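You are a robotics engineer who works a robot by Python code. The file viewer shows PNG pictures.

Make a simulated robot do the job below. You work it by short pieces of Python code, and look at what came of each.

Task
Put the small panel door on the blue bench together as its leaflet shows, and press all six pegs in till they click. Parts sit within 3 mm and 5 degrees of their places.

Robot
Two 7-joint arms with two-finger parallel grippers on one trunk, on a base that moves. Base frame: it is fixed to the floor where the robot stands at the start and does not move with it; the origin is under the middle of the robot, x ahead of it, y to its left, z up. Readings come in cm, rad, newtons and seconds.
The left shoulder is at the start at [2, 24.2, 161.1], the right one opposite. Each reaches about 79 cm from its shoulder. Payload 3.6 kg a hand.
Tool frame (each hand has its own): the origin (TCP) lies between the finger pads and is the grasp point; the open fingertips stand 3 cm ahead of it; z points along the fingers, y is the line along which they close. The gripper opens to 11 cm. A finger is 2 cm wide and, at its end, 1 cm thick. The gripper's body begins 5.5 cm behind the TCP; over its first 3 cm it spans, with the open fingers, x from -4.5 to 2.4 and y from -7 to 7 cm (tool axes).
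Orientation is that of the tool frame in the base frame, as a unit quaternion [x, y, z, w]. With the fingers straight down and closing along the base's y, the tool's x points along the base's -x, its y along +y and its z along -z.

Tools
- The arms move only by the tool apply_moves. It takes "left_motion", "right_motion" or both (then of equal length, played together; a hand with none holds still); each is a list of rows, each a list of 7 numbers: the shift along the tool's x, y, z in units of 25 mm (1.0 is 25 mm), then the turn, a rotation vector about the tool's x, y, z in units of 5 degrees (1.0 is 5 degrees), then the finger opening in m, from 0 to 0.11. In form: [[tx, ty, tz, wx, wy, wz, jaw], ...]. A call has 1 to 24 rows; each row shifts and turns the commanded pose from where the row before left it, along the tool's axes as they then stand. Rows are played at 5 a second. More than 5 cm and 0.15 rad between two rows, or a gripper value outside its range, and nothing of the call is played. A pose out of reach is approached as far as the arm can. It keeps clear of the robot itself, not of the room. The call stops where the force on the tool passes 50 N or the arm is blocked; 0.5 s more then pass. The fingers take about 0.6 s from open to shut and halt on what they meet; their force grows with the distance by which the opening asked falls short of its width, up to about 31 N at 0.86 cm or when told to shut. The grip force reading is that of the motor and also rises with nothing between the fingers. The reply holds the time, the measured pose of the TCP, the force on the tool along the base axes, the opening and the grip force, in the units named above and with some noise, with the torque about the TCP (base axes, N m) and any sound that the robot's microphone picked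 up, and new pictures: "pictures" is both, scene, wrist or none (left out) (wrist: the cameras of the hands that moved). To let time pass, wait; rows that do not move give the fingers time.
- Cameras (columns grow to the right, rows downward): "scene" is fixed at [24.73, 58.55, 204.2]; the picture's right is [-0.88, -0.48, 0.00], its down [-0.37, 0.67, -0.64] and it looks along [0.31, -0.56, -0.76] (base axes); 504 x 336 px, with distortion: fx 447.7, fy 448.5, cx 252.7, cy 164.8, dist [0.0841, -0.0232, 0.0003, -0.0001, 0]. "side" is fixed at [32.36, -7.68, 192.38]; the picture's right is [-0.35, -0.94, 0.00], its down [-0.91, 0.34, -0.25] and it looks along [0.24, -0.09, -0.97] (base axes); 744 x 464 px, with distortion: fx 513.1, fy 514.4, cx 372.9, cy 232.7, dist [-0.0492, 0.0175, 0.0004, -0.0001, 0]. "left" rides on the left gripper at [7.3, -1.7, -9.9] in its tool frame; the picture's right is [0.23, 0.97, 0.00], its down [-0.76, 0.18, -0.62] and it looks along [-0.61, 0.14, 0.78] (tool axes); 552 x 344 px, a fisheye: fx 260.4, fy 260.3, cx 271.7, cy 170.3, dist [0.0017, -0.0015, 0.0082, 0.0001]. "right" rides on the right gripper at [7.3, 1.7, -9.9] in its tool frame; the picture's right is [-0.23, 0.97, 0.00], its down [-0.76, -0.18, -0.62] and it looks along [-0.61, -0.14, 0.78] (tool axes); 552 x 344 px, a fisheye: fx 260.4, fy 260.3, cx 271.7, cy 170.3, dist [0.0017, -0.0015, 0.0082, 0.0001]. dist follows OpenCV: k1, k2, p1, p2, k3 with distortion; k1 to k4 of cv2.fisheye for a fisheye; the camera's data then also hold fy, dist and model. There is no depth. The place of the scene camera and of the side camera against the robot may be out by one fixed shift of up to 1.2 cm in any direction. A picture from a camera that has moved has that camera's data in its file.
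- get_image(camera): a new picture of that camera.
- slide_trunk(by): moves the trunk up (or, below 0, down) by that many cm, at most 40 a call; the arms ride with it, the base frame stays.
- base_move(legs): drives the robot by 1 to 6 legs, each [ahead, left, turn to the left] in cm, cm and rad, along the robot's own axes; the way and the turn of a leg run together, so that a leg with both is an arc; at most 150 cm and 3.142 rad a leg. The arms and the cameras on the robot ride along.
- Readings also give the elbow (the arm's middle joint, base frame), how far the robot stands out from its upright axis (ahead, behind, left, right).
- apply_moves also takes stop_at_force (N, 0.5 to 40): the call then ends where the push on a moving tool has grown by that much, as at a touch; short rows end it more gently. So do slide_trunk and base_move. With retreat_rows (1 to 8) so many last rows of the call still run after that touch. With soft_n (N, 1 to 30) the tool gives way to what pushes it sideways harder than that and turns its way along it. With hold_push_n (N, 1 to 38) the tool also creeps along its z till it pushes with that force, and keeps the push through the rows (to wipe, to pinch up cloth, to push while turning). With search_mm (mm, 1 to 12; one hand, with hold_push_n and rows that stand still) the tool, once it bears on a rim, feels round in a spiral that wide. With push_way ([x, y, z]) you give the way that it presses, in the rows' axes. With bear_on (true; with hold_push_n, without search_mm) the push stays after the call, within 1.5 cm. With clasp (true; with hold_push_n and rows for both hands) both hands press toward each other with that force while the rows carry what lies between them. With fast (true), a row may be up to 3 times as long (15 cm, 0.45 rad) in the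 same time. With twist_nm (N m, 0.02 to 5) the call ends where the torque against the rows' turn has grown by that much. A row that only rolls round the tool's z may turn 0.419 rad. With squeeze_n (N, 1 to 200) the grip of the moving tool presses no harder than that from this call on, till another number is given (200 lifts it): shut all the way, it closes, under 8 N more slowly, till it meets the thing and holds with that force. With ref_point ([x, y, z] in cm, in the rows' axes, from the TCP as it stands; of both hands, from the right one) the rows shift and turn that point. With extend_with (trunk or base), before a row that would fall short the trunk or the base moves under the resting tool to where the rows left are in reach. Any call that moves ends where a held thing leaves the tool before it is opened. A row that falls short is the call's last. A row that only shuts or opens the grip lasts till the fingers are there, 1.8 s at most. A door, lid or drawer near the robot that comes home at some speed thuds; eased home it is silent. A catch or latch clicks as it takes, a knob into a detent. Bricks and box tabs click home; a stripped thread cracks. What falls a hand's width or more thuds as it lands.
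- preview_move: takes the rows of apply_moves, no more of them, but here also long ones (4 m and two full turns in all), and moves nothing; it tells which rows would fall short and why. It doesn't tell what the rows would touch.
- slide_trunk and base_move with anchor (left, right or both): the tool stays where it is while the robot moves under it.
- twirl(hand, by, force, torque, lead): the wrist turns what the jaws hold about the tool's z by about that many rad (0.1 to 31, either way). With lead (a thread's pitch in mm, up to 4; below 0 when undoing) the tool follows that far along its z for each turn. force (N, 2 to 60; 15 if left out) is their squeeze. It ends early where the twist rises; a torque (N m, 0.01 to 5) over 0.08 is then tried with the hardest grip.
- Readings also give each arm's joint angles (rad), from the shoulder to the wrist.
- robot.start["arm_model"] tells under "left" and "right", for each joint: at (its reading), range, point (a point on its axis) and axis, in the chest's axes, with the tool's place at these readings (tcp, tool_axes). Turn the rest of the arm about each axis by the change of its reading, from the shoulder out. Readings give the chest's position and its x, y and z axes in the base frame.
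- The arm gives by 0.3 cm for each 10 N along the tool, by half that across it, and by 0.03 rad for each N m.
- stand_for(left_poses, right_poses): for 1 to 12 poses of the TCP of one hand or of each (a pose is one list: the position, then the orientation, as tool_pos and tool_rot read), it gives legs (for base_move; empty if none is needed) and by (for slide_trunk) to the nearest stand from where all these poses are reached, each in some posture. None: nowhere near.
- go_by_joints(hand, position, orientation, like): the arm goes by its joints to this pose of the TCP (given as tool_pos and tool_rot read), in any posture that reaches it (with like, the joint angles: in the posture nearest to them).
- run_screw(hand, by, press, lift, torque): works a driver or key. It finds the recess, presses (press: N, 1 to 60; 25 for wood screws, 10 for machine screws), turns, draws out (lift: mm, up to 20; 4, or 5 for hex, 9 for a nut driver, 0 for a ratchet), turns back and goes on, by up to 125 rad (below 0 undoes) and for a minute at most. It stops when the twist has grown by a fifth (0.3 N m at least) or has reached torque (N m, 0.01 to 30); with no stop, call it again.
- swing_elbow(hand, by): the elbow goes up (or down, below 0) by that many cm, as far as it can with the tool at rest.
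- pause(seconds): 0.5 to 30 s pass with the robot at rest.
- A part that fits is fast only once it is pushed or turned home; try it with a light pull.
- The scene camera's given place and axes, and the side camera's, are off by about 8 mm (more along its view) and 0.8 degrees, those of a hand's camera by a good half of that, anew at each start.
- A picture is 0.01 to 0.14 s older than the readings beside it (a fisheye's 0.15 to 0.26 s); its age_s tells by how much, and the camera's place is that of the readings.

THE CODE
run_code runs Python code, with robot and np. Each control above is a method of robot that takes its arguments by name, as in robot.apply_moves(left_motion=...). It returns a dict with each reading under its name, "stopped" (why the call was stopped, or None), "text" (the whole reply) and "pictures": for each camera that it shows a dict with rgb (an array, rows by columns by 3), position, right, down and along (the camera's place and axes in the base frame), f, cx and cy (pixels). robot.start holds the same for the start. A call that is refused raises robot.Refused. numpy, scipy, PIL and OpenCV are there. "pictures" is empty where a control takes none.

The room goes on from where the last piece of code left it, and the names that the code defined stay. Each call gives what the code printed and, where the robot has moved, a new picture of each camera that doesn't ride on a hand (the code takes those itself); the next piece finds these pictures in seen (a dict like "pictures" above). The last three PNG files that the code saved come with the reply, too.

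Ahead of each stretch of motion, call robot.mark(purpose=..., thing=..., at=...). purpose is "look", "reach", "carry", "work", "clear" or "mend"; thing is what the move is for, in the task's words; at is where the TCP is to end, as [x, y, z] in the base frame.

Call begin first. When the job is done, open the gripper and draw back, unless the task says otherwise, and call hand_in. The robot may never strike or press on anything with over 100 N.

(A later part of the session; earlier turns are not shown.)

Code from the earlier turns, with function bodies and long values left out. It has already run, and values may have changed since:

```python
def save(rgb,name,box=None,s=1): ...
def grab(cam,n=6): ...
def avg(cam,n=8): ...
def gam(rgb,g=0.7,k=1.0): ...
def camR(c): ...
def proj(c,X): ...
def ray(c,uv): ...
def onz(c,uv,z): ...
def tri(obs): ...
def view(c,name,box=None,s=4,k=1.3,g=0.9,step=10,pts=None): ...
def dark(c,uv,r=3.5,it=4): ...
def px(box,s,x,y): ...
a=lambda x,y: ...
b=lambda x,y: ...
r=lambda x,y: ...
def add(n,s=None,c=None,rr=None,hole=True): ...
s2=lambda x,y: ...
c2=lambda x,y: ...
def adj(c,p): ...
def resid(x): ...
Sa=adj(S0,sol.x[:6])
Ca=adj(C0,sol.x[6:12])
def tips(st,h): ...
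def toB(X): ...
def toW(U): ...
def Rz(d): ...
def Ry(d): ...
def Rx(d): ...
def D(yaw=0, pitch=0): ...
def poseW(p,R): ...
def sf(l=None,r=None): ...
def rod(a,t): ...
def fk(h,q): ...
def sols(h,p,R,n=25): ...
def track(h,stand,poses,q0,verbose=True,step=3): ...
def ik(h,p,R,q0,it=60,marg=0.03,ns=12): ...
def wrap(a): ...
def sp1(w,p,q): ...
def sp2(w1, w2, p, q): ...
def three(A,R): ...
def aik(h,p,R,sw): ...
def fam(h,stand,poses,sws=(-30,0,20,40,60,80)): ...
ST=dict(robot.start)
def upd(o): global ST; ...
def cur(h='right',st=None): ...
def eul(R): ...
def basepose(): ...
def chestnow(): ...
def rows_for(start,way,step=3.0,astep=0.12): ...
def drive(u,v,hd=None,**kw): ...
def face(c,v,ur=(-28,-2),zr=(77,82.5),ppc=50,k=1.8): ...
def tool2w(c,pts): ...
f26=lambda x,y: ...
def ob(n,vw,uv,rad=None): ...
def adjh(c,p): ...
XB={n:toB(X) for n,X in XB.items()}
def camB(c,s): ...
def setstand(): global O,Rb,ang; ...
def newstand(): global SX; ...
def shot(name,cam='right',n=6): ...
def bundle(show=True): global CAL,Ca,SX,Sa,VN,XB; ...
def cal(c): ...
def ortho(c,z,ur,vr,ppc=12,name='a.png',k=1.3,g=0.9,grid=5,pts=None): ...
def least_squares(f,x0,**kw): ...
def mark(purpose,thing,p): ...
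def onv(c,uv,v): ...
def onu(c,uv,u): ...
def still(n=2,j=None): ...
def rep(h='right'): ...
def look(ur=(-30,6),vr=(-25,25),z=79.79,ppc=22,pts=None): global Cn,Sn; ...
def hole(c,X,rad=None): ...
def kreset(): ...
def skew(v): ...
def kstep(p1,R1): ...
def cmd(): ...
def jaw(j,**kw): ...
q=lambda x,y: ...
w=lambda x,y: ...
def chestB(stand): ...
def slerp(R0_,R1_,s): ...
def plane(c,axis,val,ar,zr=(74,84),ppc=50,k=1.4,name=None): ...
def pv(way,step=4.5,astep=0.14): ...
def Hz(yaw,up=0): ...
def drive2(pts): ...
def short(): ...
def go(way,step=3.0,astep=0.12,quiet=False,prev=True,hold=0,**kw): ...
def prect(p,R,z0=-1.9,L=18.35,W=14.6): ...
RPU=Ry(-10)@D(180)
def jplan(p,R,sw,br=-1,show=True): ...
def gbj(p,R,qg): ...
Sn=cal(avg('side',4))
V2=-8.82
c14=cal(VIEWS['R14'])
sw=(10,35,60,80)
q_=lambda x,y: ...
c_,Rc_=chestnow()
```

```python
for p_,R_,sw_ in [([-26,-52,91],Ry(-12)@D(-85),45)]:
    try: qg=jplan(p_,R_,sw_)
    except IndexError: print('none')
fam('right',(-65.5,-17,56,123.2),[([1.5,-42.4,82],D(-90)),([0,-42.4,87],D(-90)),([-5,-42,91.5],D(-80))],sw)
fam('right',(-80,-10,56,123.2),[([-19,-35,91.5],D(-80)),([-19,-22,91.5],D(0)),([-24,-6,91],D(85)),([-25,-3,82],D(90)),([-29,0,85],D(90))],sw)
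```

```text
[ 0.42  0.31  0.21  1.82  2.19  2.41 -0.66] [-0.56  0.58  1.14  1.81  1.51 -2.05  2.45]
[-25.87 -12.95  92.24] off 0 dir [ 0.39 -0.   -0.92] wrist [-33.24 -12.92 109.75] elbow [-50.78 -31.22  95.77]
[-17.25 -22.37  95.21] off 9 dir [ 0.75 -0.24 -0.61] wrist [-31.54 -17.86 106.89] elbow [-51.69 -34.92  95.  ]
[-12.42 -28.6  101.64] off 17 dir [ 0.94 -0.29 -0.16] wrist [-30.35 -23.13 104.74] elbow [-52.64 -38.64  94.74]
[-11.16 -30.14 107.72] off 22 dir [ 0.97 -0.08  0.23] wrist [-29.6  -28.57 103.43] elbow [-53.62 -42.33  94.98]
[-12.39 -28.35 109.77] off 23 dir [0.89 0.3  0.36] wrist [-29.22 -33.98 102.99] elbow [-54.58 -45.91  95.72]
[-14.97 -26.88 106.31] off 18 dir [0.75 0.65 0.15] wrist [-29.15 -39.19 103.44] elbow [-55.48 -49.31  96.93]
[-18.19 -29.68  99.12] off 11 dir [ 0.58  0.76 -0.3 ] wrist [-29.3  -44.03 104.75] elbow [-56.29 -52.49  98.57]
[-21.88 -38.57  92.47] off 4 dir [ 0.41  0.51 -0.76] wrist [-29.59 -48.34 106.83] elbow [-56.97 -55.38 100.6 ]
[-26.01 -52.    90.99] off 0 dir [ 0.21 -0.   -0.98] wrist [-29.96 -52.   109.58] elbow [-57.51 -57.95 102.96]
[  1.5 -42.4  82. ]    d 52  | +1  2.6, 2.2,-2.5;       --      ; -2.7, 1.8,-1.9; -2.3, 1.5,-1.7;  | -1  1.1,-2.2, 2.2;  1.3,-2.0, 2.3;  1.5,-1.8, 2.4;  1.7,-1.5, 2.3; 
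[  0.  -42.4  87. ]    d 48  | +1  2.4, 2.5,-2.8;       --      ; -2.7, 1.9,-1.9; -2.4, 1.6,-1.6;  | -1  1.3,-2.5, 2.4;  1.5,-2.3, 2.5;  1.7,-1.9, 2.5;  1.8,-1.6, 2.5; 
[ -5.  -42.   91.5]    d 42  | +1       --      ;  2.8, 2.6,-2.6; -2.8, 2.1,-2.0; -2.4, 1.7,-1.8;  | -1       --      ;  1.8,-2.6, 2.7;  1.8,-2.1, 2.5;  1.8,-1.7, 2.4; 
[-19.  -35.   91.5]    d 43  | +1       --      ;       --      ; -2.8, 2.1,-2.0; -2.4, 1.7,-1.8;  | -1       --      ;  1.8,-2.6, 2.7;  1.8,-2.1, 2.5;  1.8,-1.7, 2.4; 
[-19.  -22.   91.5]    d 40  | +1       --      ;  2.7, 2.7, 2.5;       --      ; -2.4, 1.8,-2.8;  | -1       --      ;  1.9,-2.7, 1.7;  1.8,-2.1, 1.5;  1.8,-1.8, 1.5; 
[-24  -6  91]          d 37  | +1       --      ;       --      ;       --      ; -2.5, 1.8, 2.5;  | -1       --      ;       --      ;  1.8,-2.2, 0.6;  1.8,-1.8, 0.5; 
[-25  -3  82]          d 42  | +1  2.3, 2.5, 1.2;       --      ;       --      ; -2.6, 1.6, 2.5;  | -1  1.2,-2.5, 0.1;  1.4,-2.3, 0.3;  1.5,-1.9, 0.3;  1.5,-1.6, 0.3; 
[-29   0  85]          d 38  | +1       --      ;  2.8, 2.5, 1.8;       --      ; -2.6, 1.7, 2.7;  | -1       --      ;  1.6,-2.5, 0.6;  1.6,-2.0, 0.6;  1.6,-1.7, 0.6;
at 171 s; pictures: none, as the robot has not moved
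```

```python
mark('reach','second stile',[1.55,-42.2,81.9])
for p_,R_,sw_ in [([-24,-51,92],Ry(-25)@D(-82),45),([-21,-48,94],Ry(-45)@D(-75),45)]:
    try:
        qg=jplan(p_,R_,sw_);gbj(p_,R_,qg);break
    except (robot.Refused,IndexError) as e: print('refused',e)
```

```text
[ 0.42  0.31  0.21  1.82  2.19  2.41 -0.66] [-0.57  0.52  1.13  1.91  1.29 -1.76  2.29]
[-25.87 -12.95  92.24] off 0 dir [ 0.39 -0.   -0.92] wrist [-33.24 -12.92 109.75] elbow [-50.78 -31.22  95.77]
[-17.77 -22.54  95.16] off 8 dir [ 0.74 -0.25 -0.62] wrist [-31.86 -17.76 106.97] elbow [-51.89 -34.83  94.9 ]
[-13.37 -29.28 101.59] off 15 dir [ 0.93 -0.34 -0.17] wrist [-30.96 -22.89 104.88] elbow [-53.05 -38.48  94.54]
[-12.28 -31.4  107.97] off 20 dir [ 0.96 -0.17  0.23] wrist [-30.48 -28.17 103.56] elbow [-54.24 -42.12  94.67]
[-13.29 -29.91 110.65] off 22 dir [0.9  0.19 0.4 ] wrist [-30.36 -33.43 103.08] elbow [-55.42 -45.68  95.31]
[-15.2  -28.21 107.92] off 19 dir [0.81 0.54 0.24] wrist [-30.53 -38.5  103.45] elbow [-56.54 -49.09  96.42]
[-17.45 -30.27 101.15] off 12 dir [ 0.71  0.68 -0.18] wrist [-30.92 -43.21 104.65] elbow [-57.58 -52.3   97.99]
[-20.23 -38.25  94.3 ] off 5 dir [ 0.59  0.48 -0.65] wrist [-31.44 -47.42 106.6 ] elbow [-58.51 -55.26  99.97]
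[-24.01 -51.    91.99] off 0 dir [ 0.42 -0.   -0.91] wrist [-32.04 -51.   109.21] elbow [-59.29 -57.92 102.31]
t 176.4 p [-23.99 -51.    91.97] ypr [-82.65   3.33  24.84] F [ 0.57 -0.1   0.7 ]  T [ 0.   -0.01  0.  ] open 5.94 grip 0.2 | stopped: None {}
    q [-0.58  0.53  1.13  1.9   1.29 -1.74  2.29] elbow [-59.41 -58.47 102.58] base [-88.9  -26.68  55.99] chest z 123.33
at 176 s; pictures: scene, side
```

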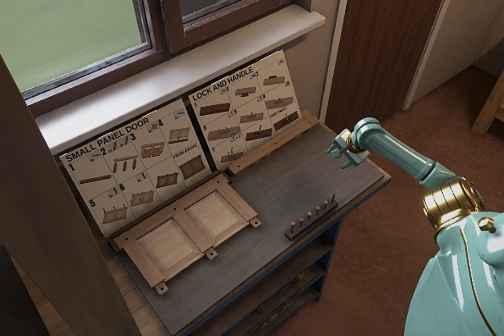

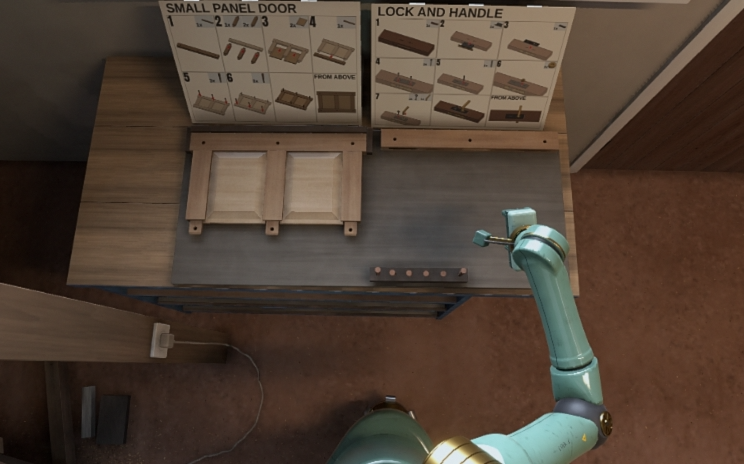

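```python
yT=np.degrees(np.arctan2(-(XB['T1']-XB['T3'])[0],(XB['T1']-XB['T3'])[1]));print(yT,XB['T2'])
gT=np.array([XB['T2'][0]+0.36,XB['T2'][1]+3.0,81.9])
mark('reach','second stile',gT)
drive2([(-66.5,-17)])
go([(gT+[-0.4,0,4.5],D(-90+yT),5.7),(gT+[0,0,2.7],D(-90+yT),5.7)],step=3,hold=1)
c=cal(shot('R22'));view(c,'a.png',None,2.6,k=1.1,step=20,pts=proj(c,[XB[n]+[0,0,0.35] for n in('T1','T2','T3')]))
ortho(c,80.85,(-5,10),(-60,-30),40,'b.png',k=1.1,grid=1,pts=[cur()[0]])
print(hole(c,XB['T2']+[0,0,0.35]))
```

```text
-0.27698174515354196 [  1.2  -45.46  80.5 ]
t 178.6 p [ -1.69 -41.21  92.03] ypr [-82.92   3.36  24.79] F [-0.36  0.93  0.  ]  T [-0.03  0.03  0.02] open 5.94 grip 0.0 | stopped: None {}
    q [-0.59  0.53  1.13  1.91  1.29 -1.75  2.29] elbow [-36.81 -48.31 102.78] base [-66.57 -16.39  56.11] chest z 123.32
t 180.8 p [  1.6  -42.32  84.68] ypr [-90.06   0.13   0.19] F [-1.08 -0.53 -0.7 ]  T [-0.04  0.01 -0.02] open 5.64 grip 0.0 | stopped: None {}
    q [-0.42  0.85  0.85  1.27  1.54 -1.88  2.38] elbow [-27.1  -46.09 105.79] base [-66.61 -16.42  56.11] chest z 123.41
[  1.18 -45.28]
at 181 s; pictures: scene, side, a.png, b.png
```

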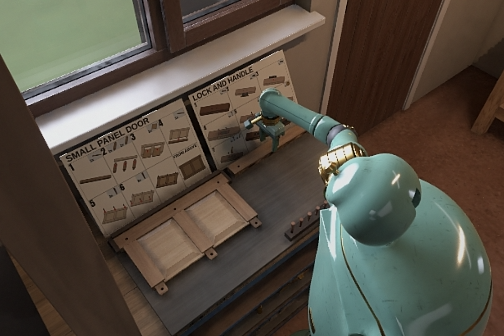

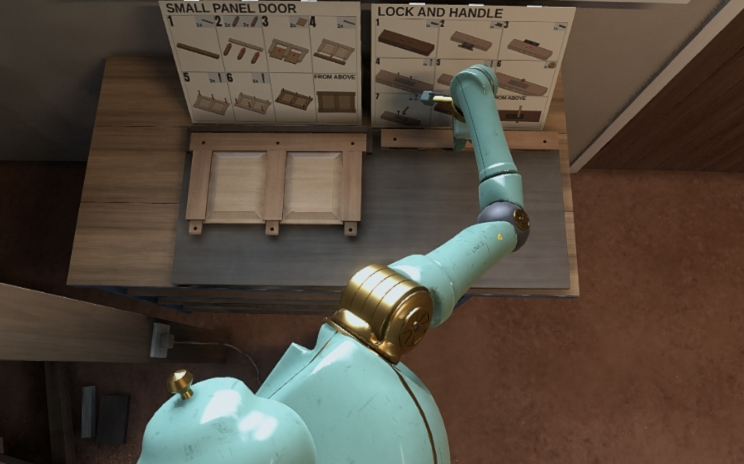

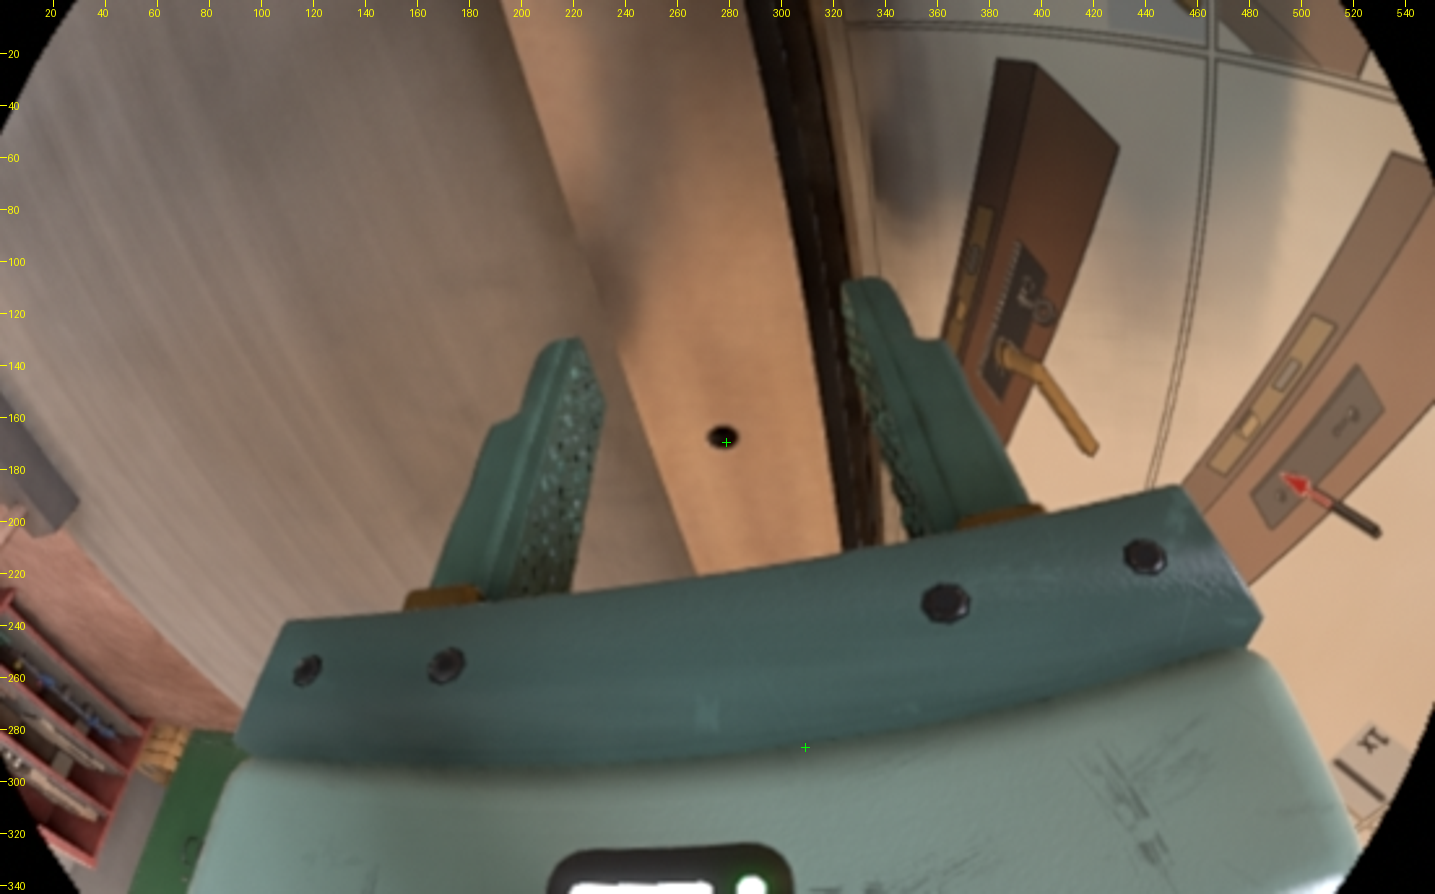

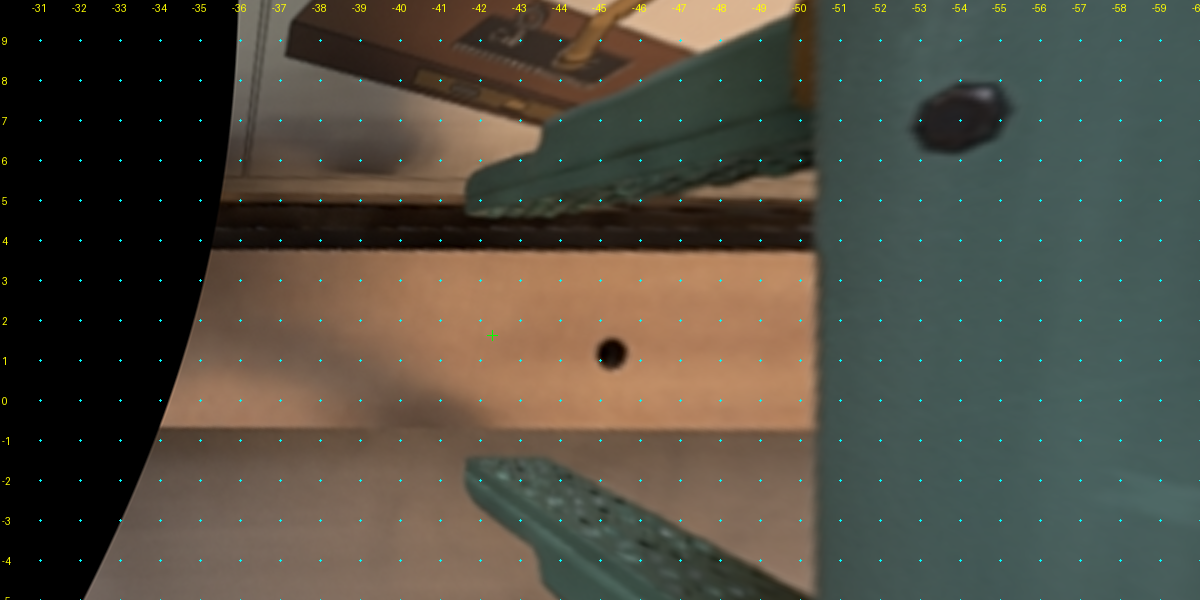

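```python
g=gT+[-0.03,0.1,0]
assert go([(g,D(-90+yT),5.7)],step=0.6,stop_at_force=6)
jaw(0);GT=cmd();print(GT[0],eul(GT[1]))
assert 4.2<ST['right_opening']<4.7
RT0=shot('R23')
mark('carry','second stile',[-25,-2.9,81.9])
go([(g+[-0.3,0,1.6],D(-90),0,0.8),([-3,-41.5,88],D(-90),0),([-5,-40,91.8],D(-87),0)],step=2.5,hold=1)
RT1=shot('R24')
save(np.vstack([RT0['rgb'][:250],RT1['rgb'][:250]]),'a.png',None,2)
```

```text
t 182.2 p [  1.43 -42.39  81.84] ypr [-90.63  -0.     0.  ] F [-0.3  -0.33  0.4 ]  T [0.03 0.   0.01] open 5.64 grip 0.2 | stopped: None {}
    q [-0.37  0.83  0.8   1.2   1.47 -1.8   2.31] elbow [-27.13 -44.69 105.06] base [-66.61 -16.42  56.11] chest z 123.41
t 183.2 p [  1.43 -42.38  81.85] ypr [-90.47  -0.     0.  ] F [-1.43  0.08  0.7 ] mean [-0.36 -0.17  0.69] T [ 0.05 -0.05  0.  ] open 4.47 grip 31.2 | stopped: None {}
    q [-0.37  0.83  0.8   1.2   1.47 -1.8   2.31] elbow [-26.93 -44.83 104.87] base [-66.61 -16.42  56.11] chest z 123.41
[  1.48 -42.38  81.87] [-90.41   0.    -0.01]
t 185.4 p [ -4.84 -40.14  91.64] ypr [-86.91  -0.16  -0.03] F [ 0.43 -0.26 -1.9 ]  T [0.12 0.03 0.02] open 4.47 grip 31.1 | stopped: None {}
    q [-0.72  0.77  1.07  1.75  1.81 -2.11  2.69] elbow [-31.71 -50.27 108.1 ] base [-66.61 -16.42  56.11] chest z 123.37
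at 185 s; pictures: scene, side, a.png
```

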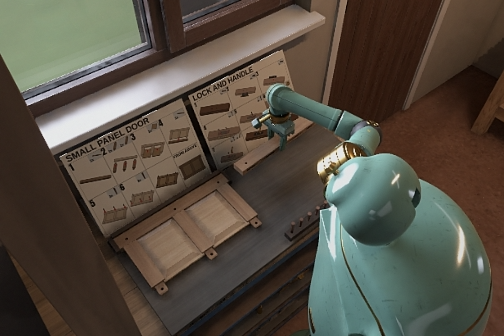

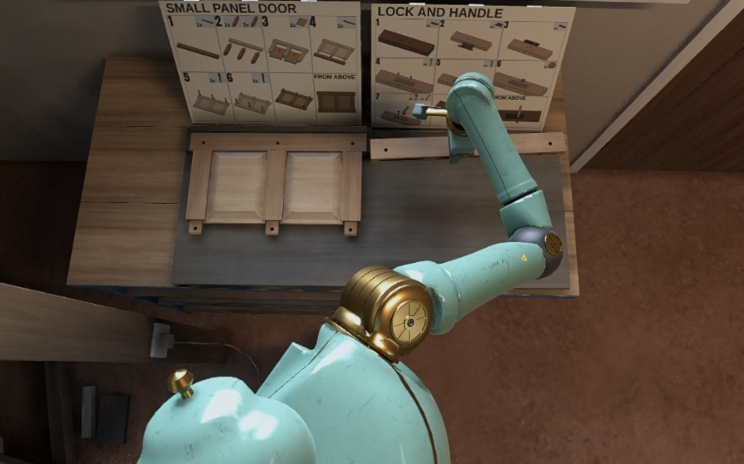

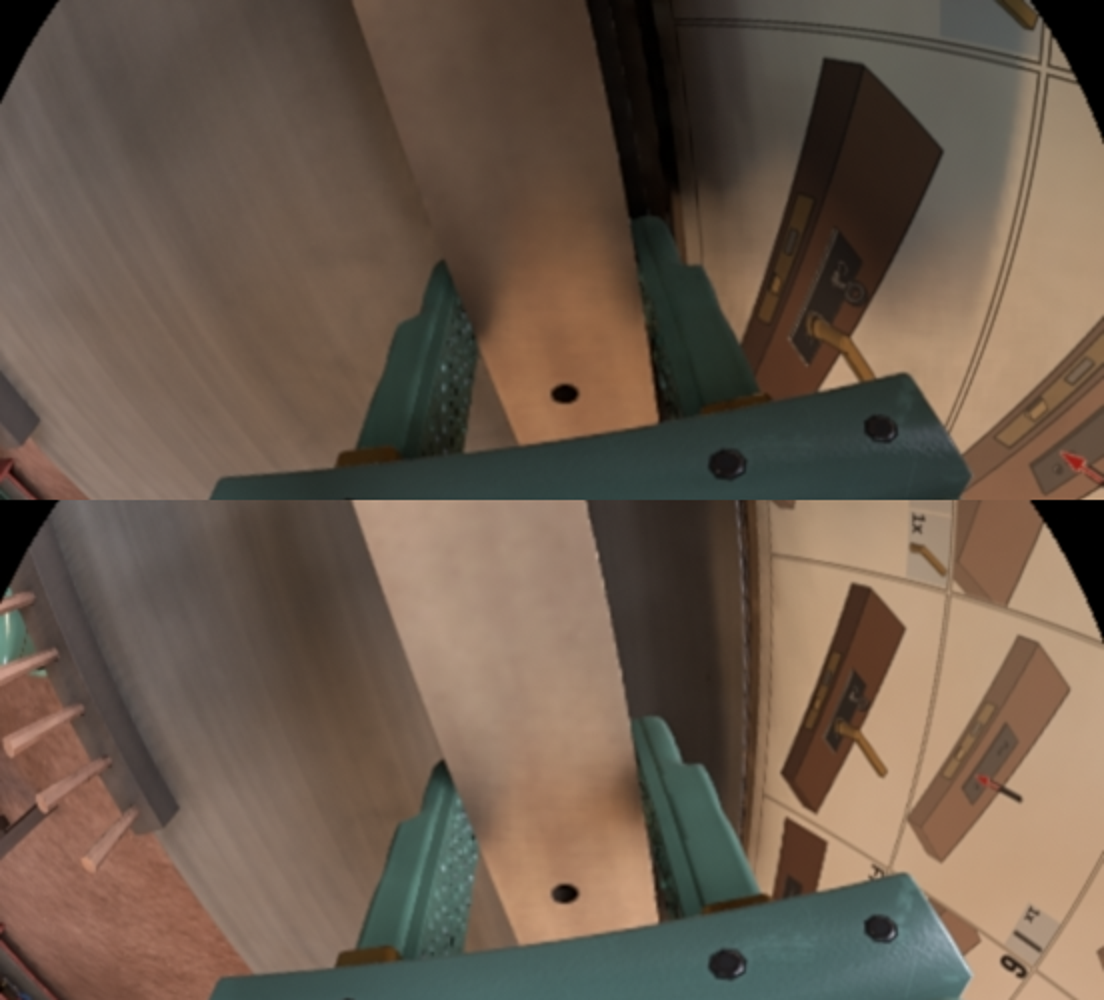

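```python
drive2([(-80,-10.5)])
assert go([([-19.5,-21,92],D(0),0),([-24.5,-4,91],D(87),0)],step=4,astep=0.13)
go([([-25.3,-2.97,85],D(89.9),0),([-25.25,-2.97,82.1],D(89.9),0,1.0)],step=2.5,hold=1)
look((-35,-10),(-25,25),z=80.7,ppc=28)
for v in (17.85,0.1,-17.65): print(hole(Sn,[-24.9,v,80.7]),hole(Cn,[-24.9,v,80.7]))
c=cal(shot('R25'));view(c,'c.png',None,2.6,k=1.1,step=20)
```

```text
t 187.1 p [-18.59 -34.12  91.65] ypr [-87.26  -0.25   0.04] F [-0.44  0.58 -2.4 ]  T [0.08 0.03 0.  ] open 4.47 grip 31.3 | stopped: None {}
    q [-0.72  0.77  1.07  1.75  1.81 -2.11  2.69] elbow [-45.82 -44.07 108.04] base [-80.38 -10.14  55.88] chest z 123.26
t 193.2 p [-24.64  -3.91  91.13] ypr [87.3   0.09  0.35] F [ 0.11 -0.82 -1.4 ]  T [-0.09 -0.   -0.01] open 4.47 grip 31.2 | stopped: None {}
    q [ 0.13  0.89  0.03  1.97  1.83 -2.36  0.63] elbow [-34.83 -30.13 103.77] base [-80.35 -10.15  55.88] chest z 123.21
t 194.9 p [-25.21  -2.81  81.86] ypr [89.78  0.13 -0.22] F [-0.17 -0.93 -1.9 ]  T [-0.1   0.01 -0.04] open 4.47 grip 31.5 | stopped: None {}
    q [ 0.09  0.63  0.03  1.8   1.41 -2.19  0.28] elbow [-40.3  -27.67  97.86] base [-80.35 -10.16  55.88] chest z 123.23
[-24.8   17.95] [-24.87  17.95]
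[-25.79  -0.25] [-24.84   0.19]
[-24.79 -17.56] [-24.82 -17.65]
at 195 s; pictures: scene, side, a.png, b.png, c.png
```

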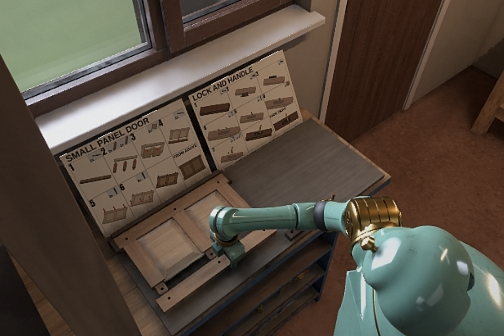

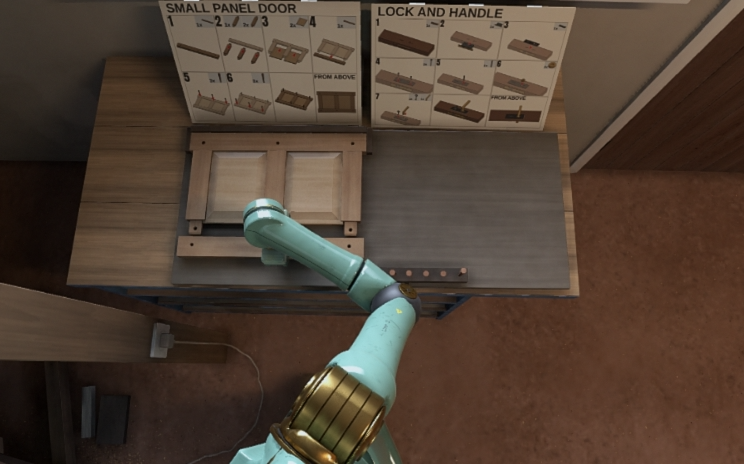

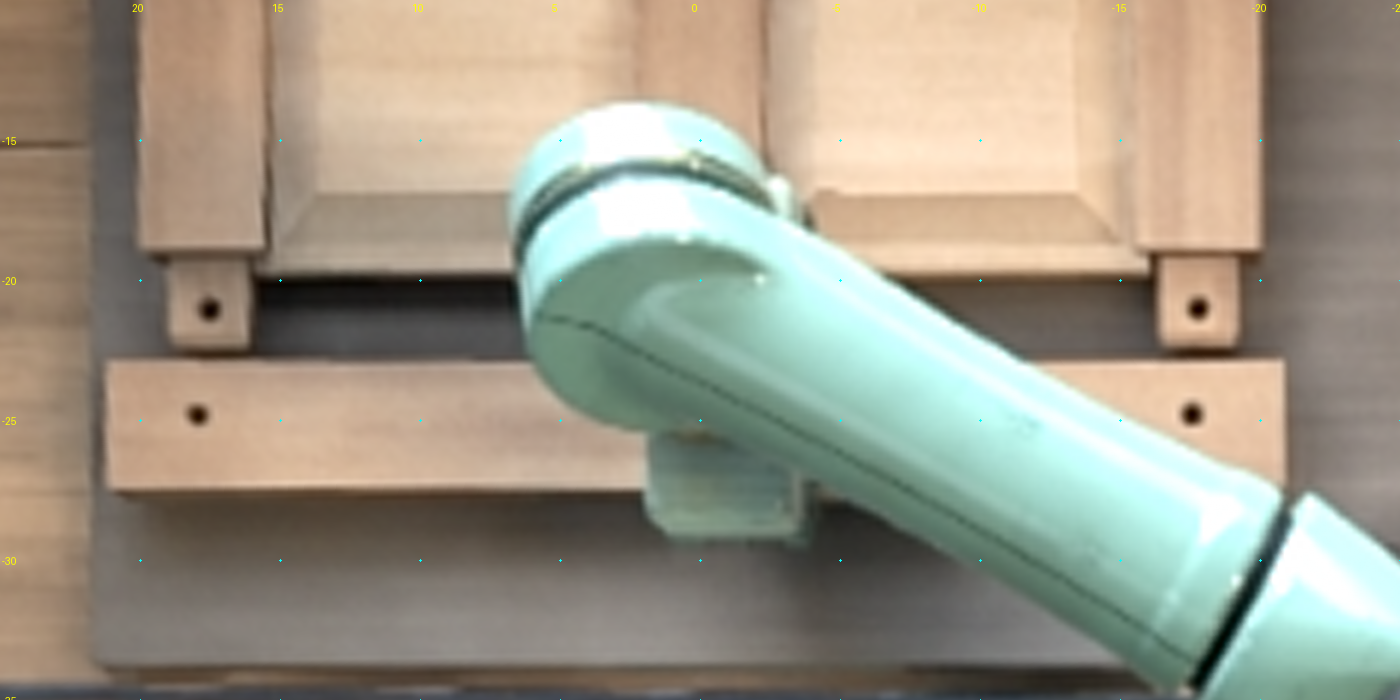

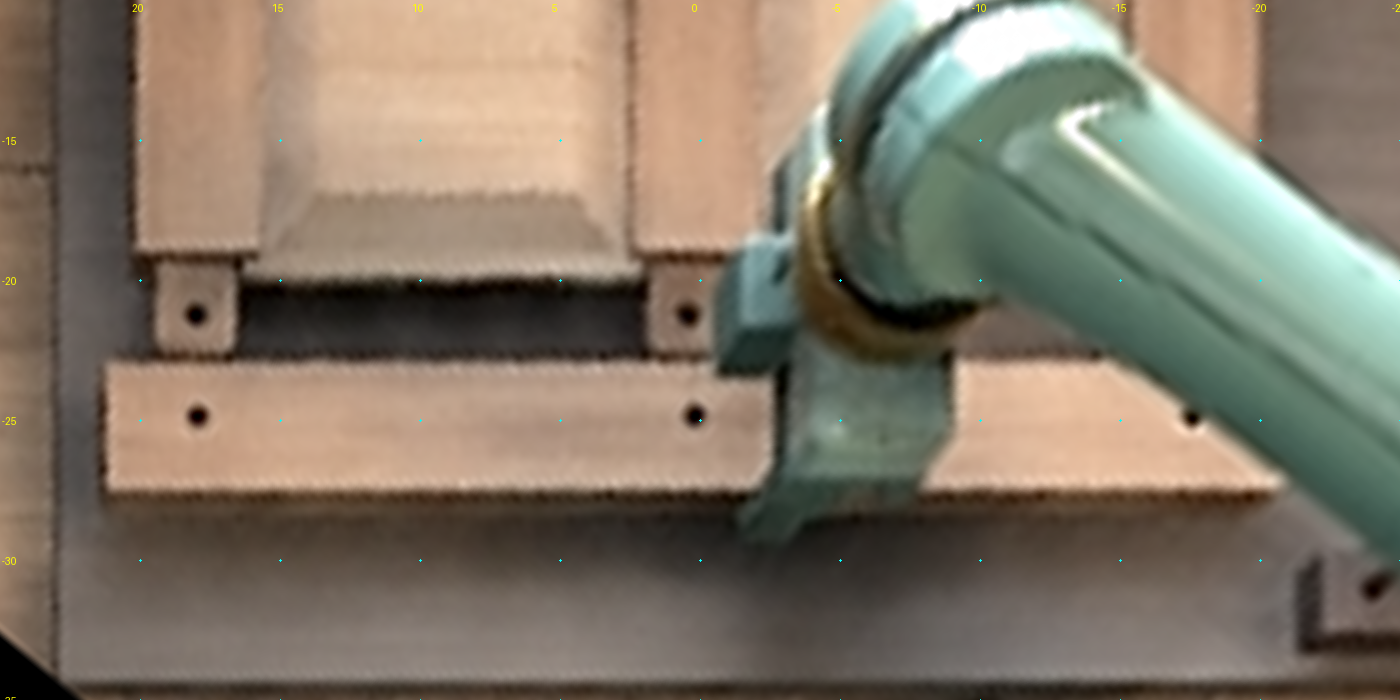

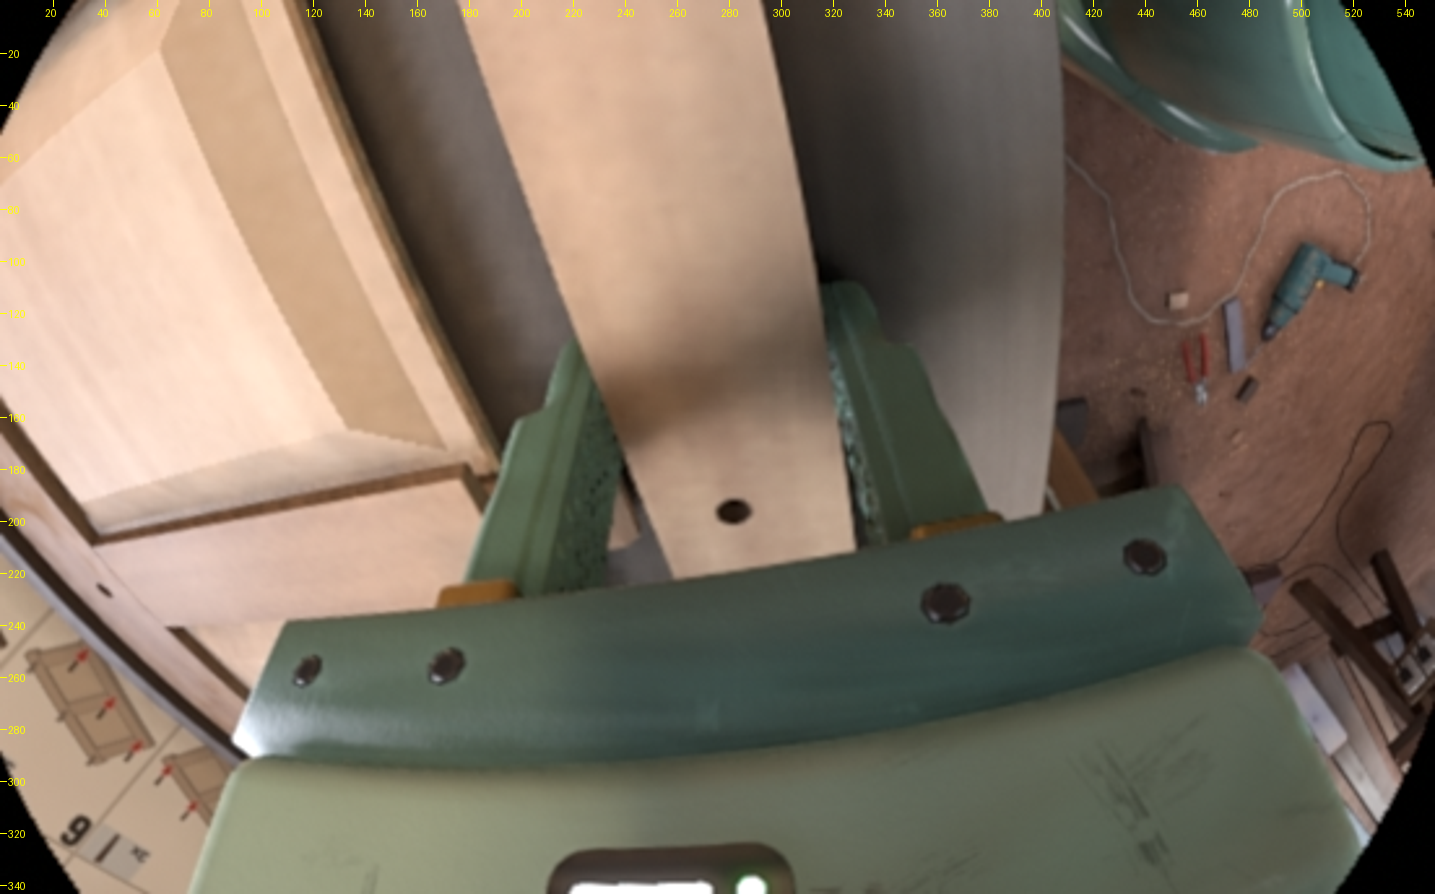

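```python
p,R=cmd()
mark('work','second stile onto the tenons',p+[1.95,-0.1,-0.1])
go([(p+[0.4,-0.1,-0.12],R,0),(p+[1.95,-0.1,-0.12],R,0)],step=0.35,stop_at_force=10,hold=2)
look((-35,-10),(-25,25),z=80.5,ppc=28)
for v in (17.85,0.1,-17.65): print(hole(Sn,[-22.9,v,80.5]),hole(Cn,[-22.9,v,80.5]))
```

```text
t 196.9 p [-23.12  -3.01  81.81] ypr [89.78  0.09 -0.06] F [-0.24  0.34 -5.6 ] mean [-0.64  0.12 -4.73] T [-0.03  0.06  0.1 ] open 4.47 grip 30.9 | stopped: None {}
    q [ 0.13  0.65  0.04  1.73  1.41 -2.16  0.22] elbow [-39.64 -26.88  98.39] base [-80.35 -10.16  55.88] chest z 123.23
[-22.75  17.91] [-22.76  17.83]
[-23.19  -0.01] [-22.71   0.03]
[-22.7  -17.68] [-22.49 -18.1 ]
at 197 s; pictures: scene, side, a.png, b.png
```

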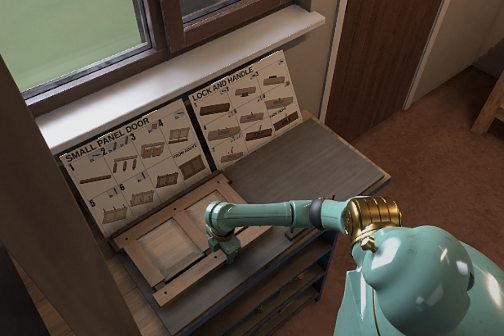

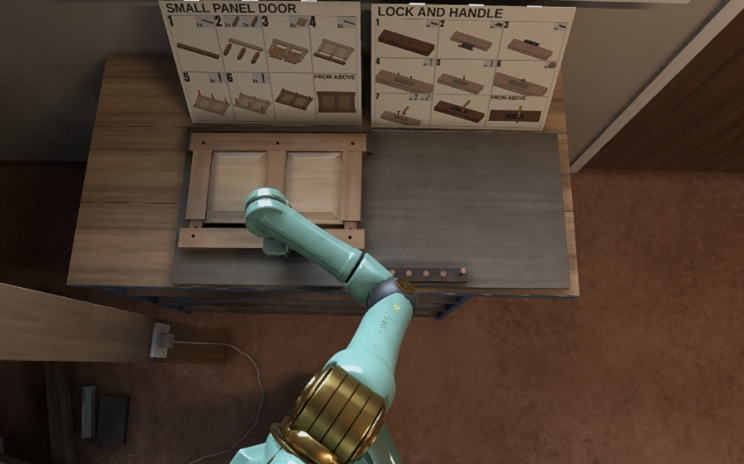

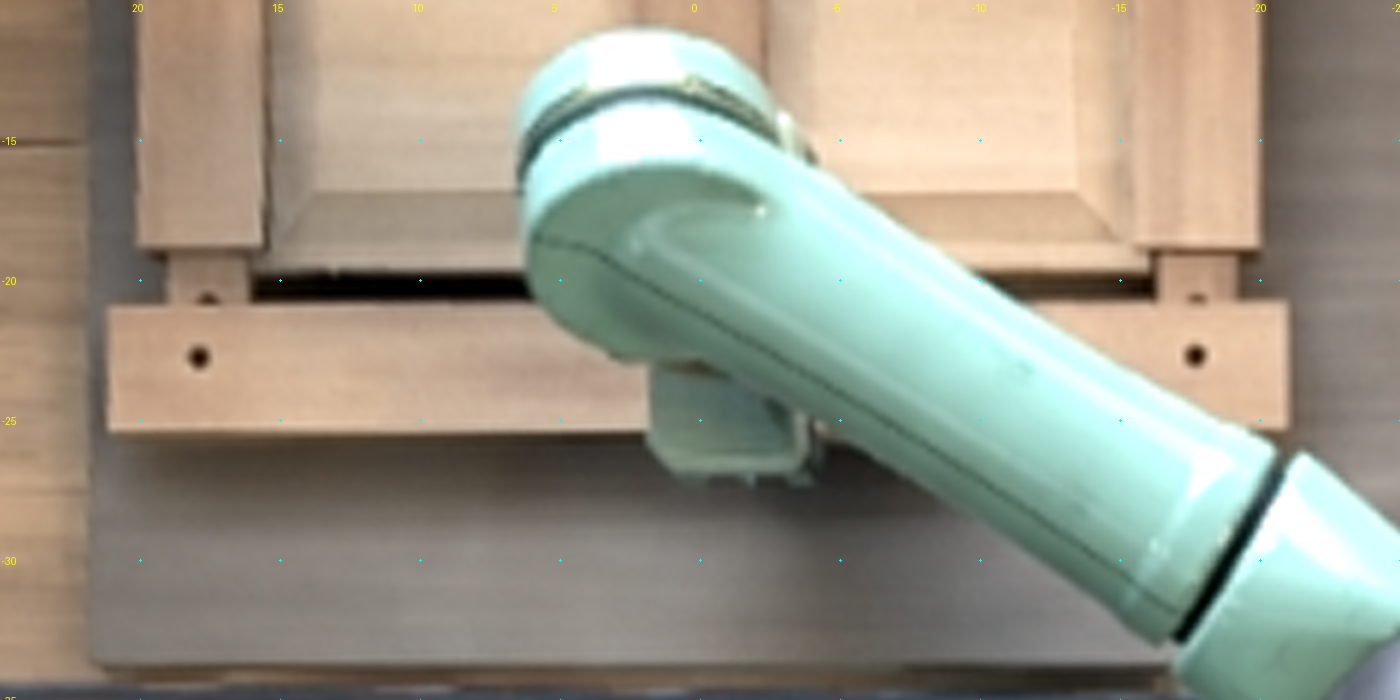

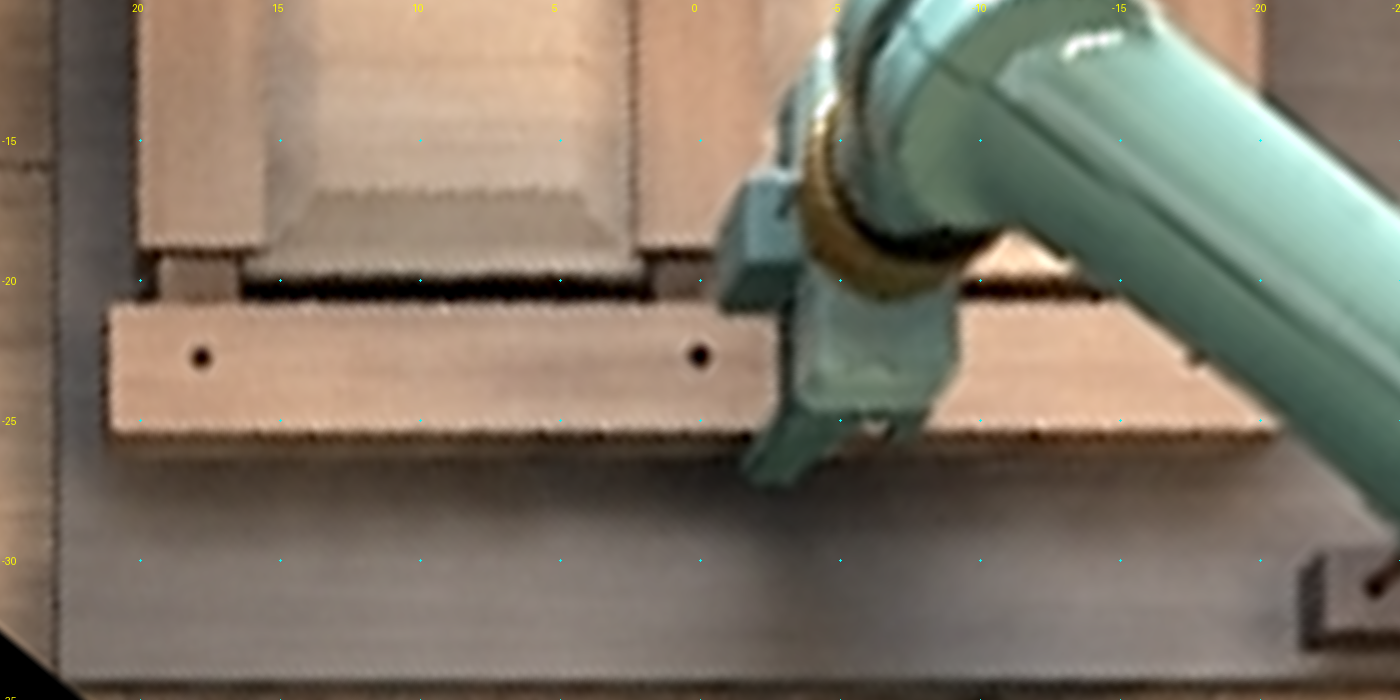

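```python
p,R=cmd()
mark('clear','second stile',p+[0,0,3])
go([(p+[-0.06,0,0],R,5.05)],hold=1)
mark('reach','second stile',[-27.4,0.05,81.95])
assert go([(p+[-0.06,0,2.9],R,5.05,1.5),([-25,-1.5,85],D(90),0),([-27.2,0.05,84.8],D(90),0,1.0),([-27.5,0.05,84.2],D(90),0)],step=1.5)
assert ST['right_opening']<0.5
assert go([([-27.3,0.05,81.95],D(90),0)],step=1.2)
mark('work','second stile pushed home',[-24.3,0.05,81.95])
go([([-23.5,0.05,81.95],D(90),0)],step=0.35,stop_at_force=18)
look((-30,5),(-25,25),z=80.5,ppc=28)
for u in (0.08,-20.75):
  for v in (17.85,0.1,-17.65): print(hole(Sn,[u,v,80.5]),hole(Cn,[u,v,80.5]))
c=cal(shot('R26'));view(c,'c.png',None,2.6,k=1.1,step=20)
```

```text
t 197.8 p [-23.35  -2.93  81.97] ypr [89.78  0.09 -0.06] F [0.06 0.13 0.3 ]  T [0.   0.02 0.03] open 5.08 grip 0.1 | stopped: None {}
    q [ 0.13  0.65  0.04  1.73  1.41 -2.17  0.23] elbow [-39.22 -27.    98.28] base [-80.35 -10.16  55.88] chest z 123.24
t 199.6 p [-27.52   0.01  84.32] ypr [89.88  0.12 -0.22] F [-0.19 -0.61 -0.5 ]  T [0.02 0.01 0.01] open 0.0 grip 21.9 | stopped: None {}
    q [ 0.16  0.64 -0.07  1.88  1.52 -2.31  0.49] elbow [-39.22 -26.61  98.09] base [-80.35 -10.16  55.88] chest z 123.2
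t 200.4 p [-27.38  -0.18  82.09] ypr [89.88 -0.    0.  ] F [0.79 0.74 0.8 ]  T [0.01 0.02 0.  ] open 0.0 grip 21.6 | stopped: None {}
    q [ 0.15  0.61 -0.06  1.82  1.41 -2.22  0.39] elbow [-40.17 -25.62  97.49] base [-80.35 -10.16  55.88] chest z 123.2
t 203.3 p [-24.32   0.14  82.1 ] ypr [90.03  0.1   0.35] F [-6.64 -1.96  1.  ]  T [-0.05  0.07 -0.03] open 0.0 grip 21.7 | stopped: stopped in row 11 (right hand): the force on the tool changed by as much as was asked; the commanded pose now lies on the row's line, as far along as the tool got {'stopped in row 11 (right hand)': "the force on the tool changed by as much as was asked; the commanded pose now lies on the row's line, as far along as the tool got"}
    q [ 0.22  0.61 -0.04  1.71  1.41 -2.2   0.29] elbow [-39.06 -24.67  98.05] base [-80.33 -10.15  55.88] chest z 123.3
[ 0.1  17.83] [ 0.06 17.79]
[0.07 0.02] [0.06 0.01]
[  0.11 -17.74] [  0.13 -17.73]
[-20.74  17.95] [-20.78  17.93]
[-22.16   1.2 ] [-21.21   0.5 ]
[-20.76 -17.61] [-21.6  -17.08]
at 203 s; pictures: scene, side, a.png, b.png, c.png
```

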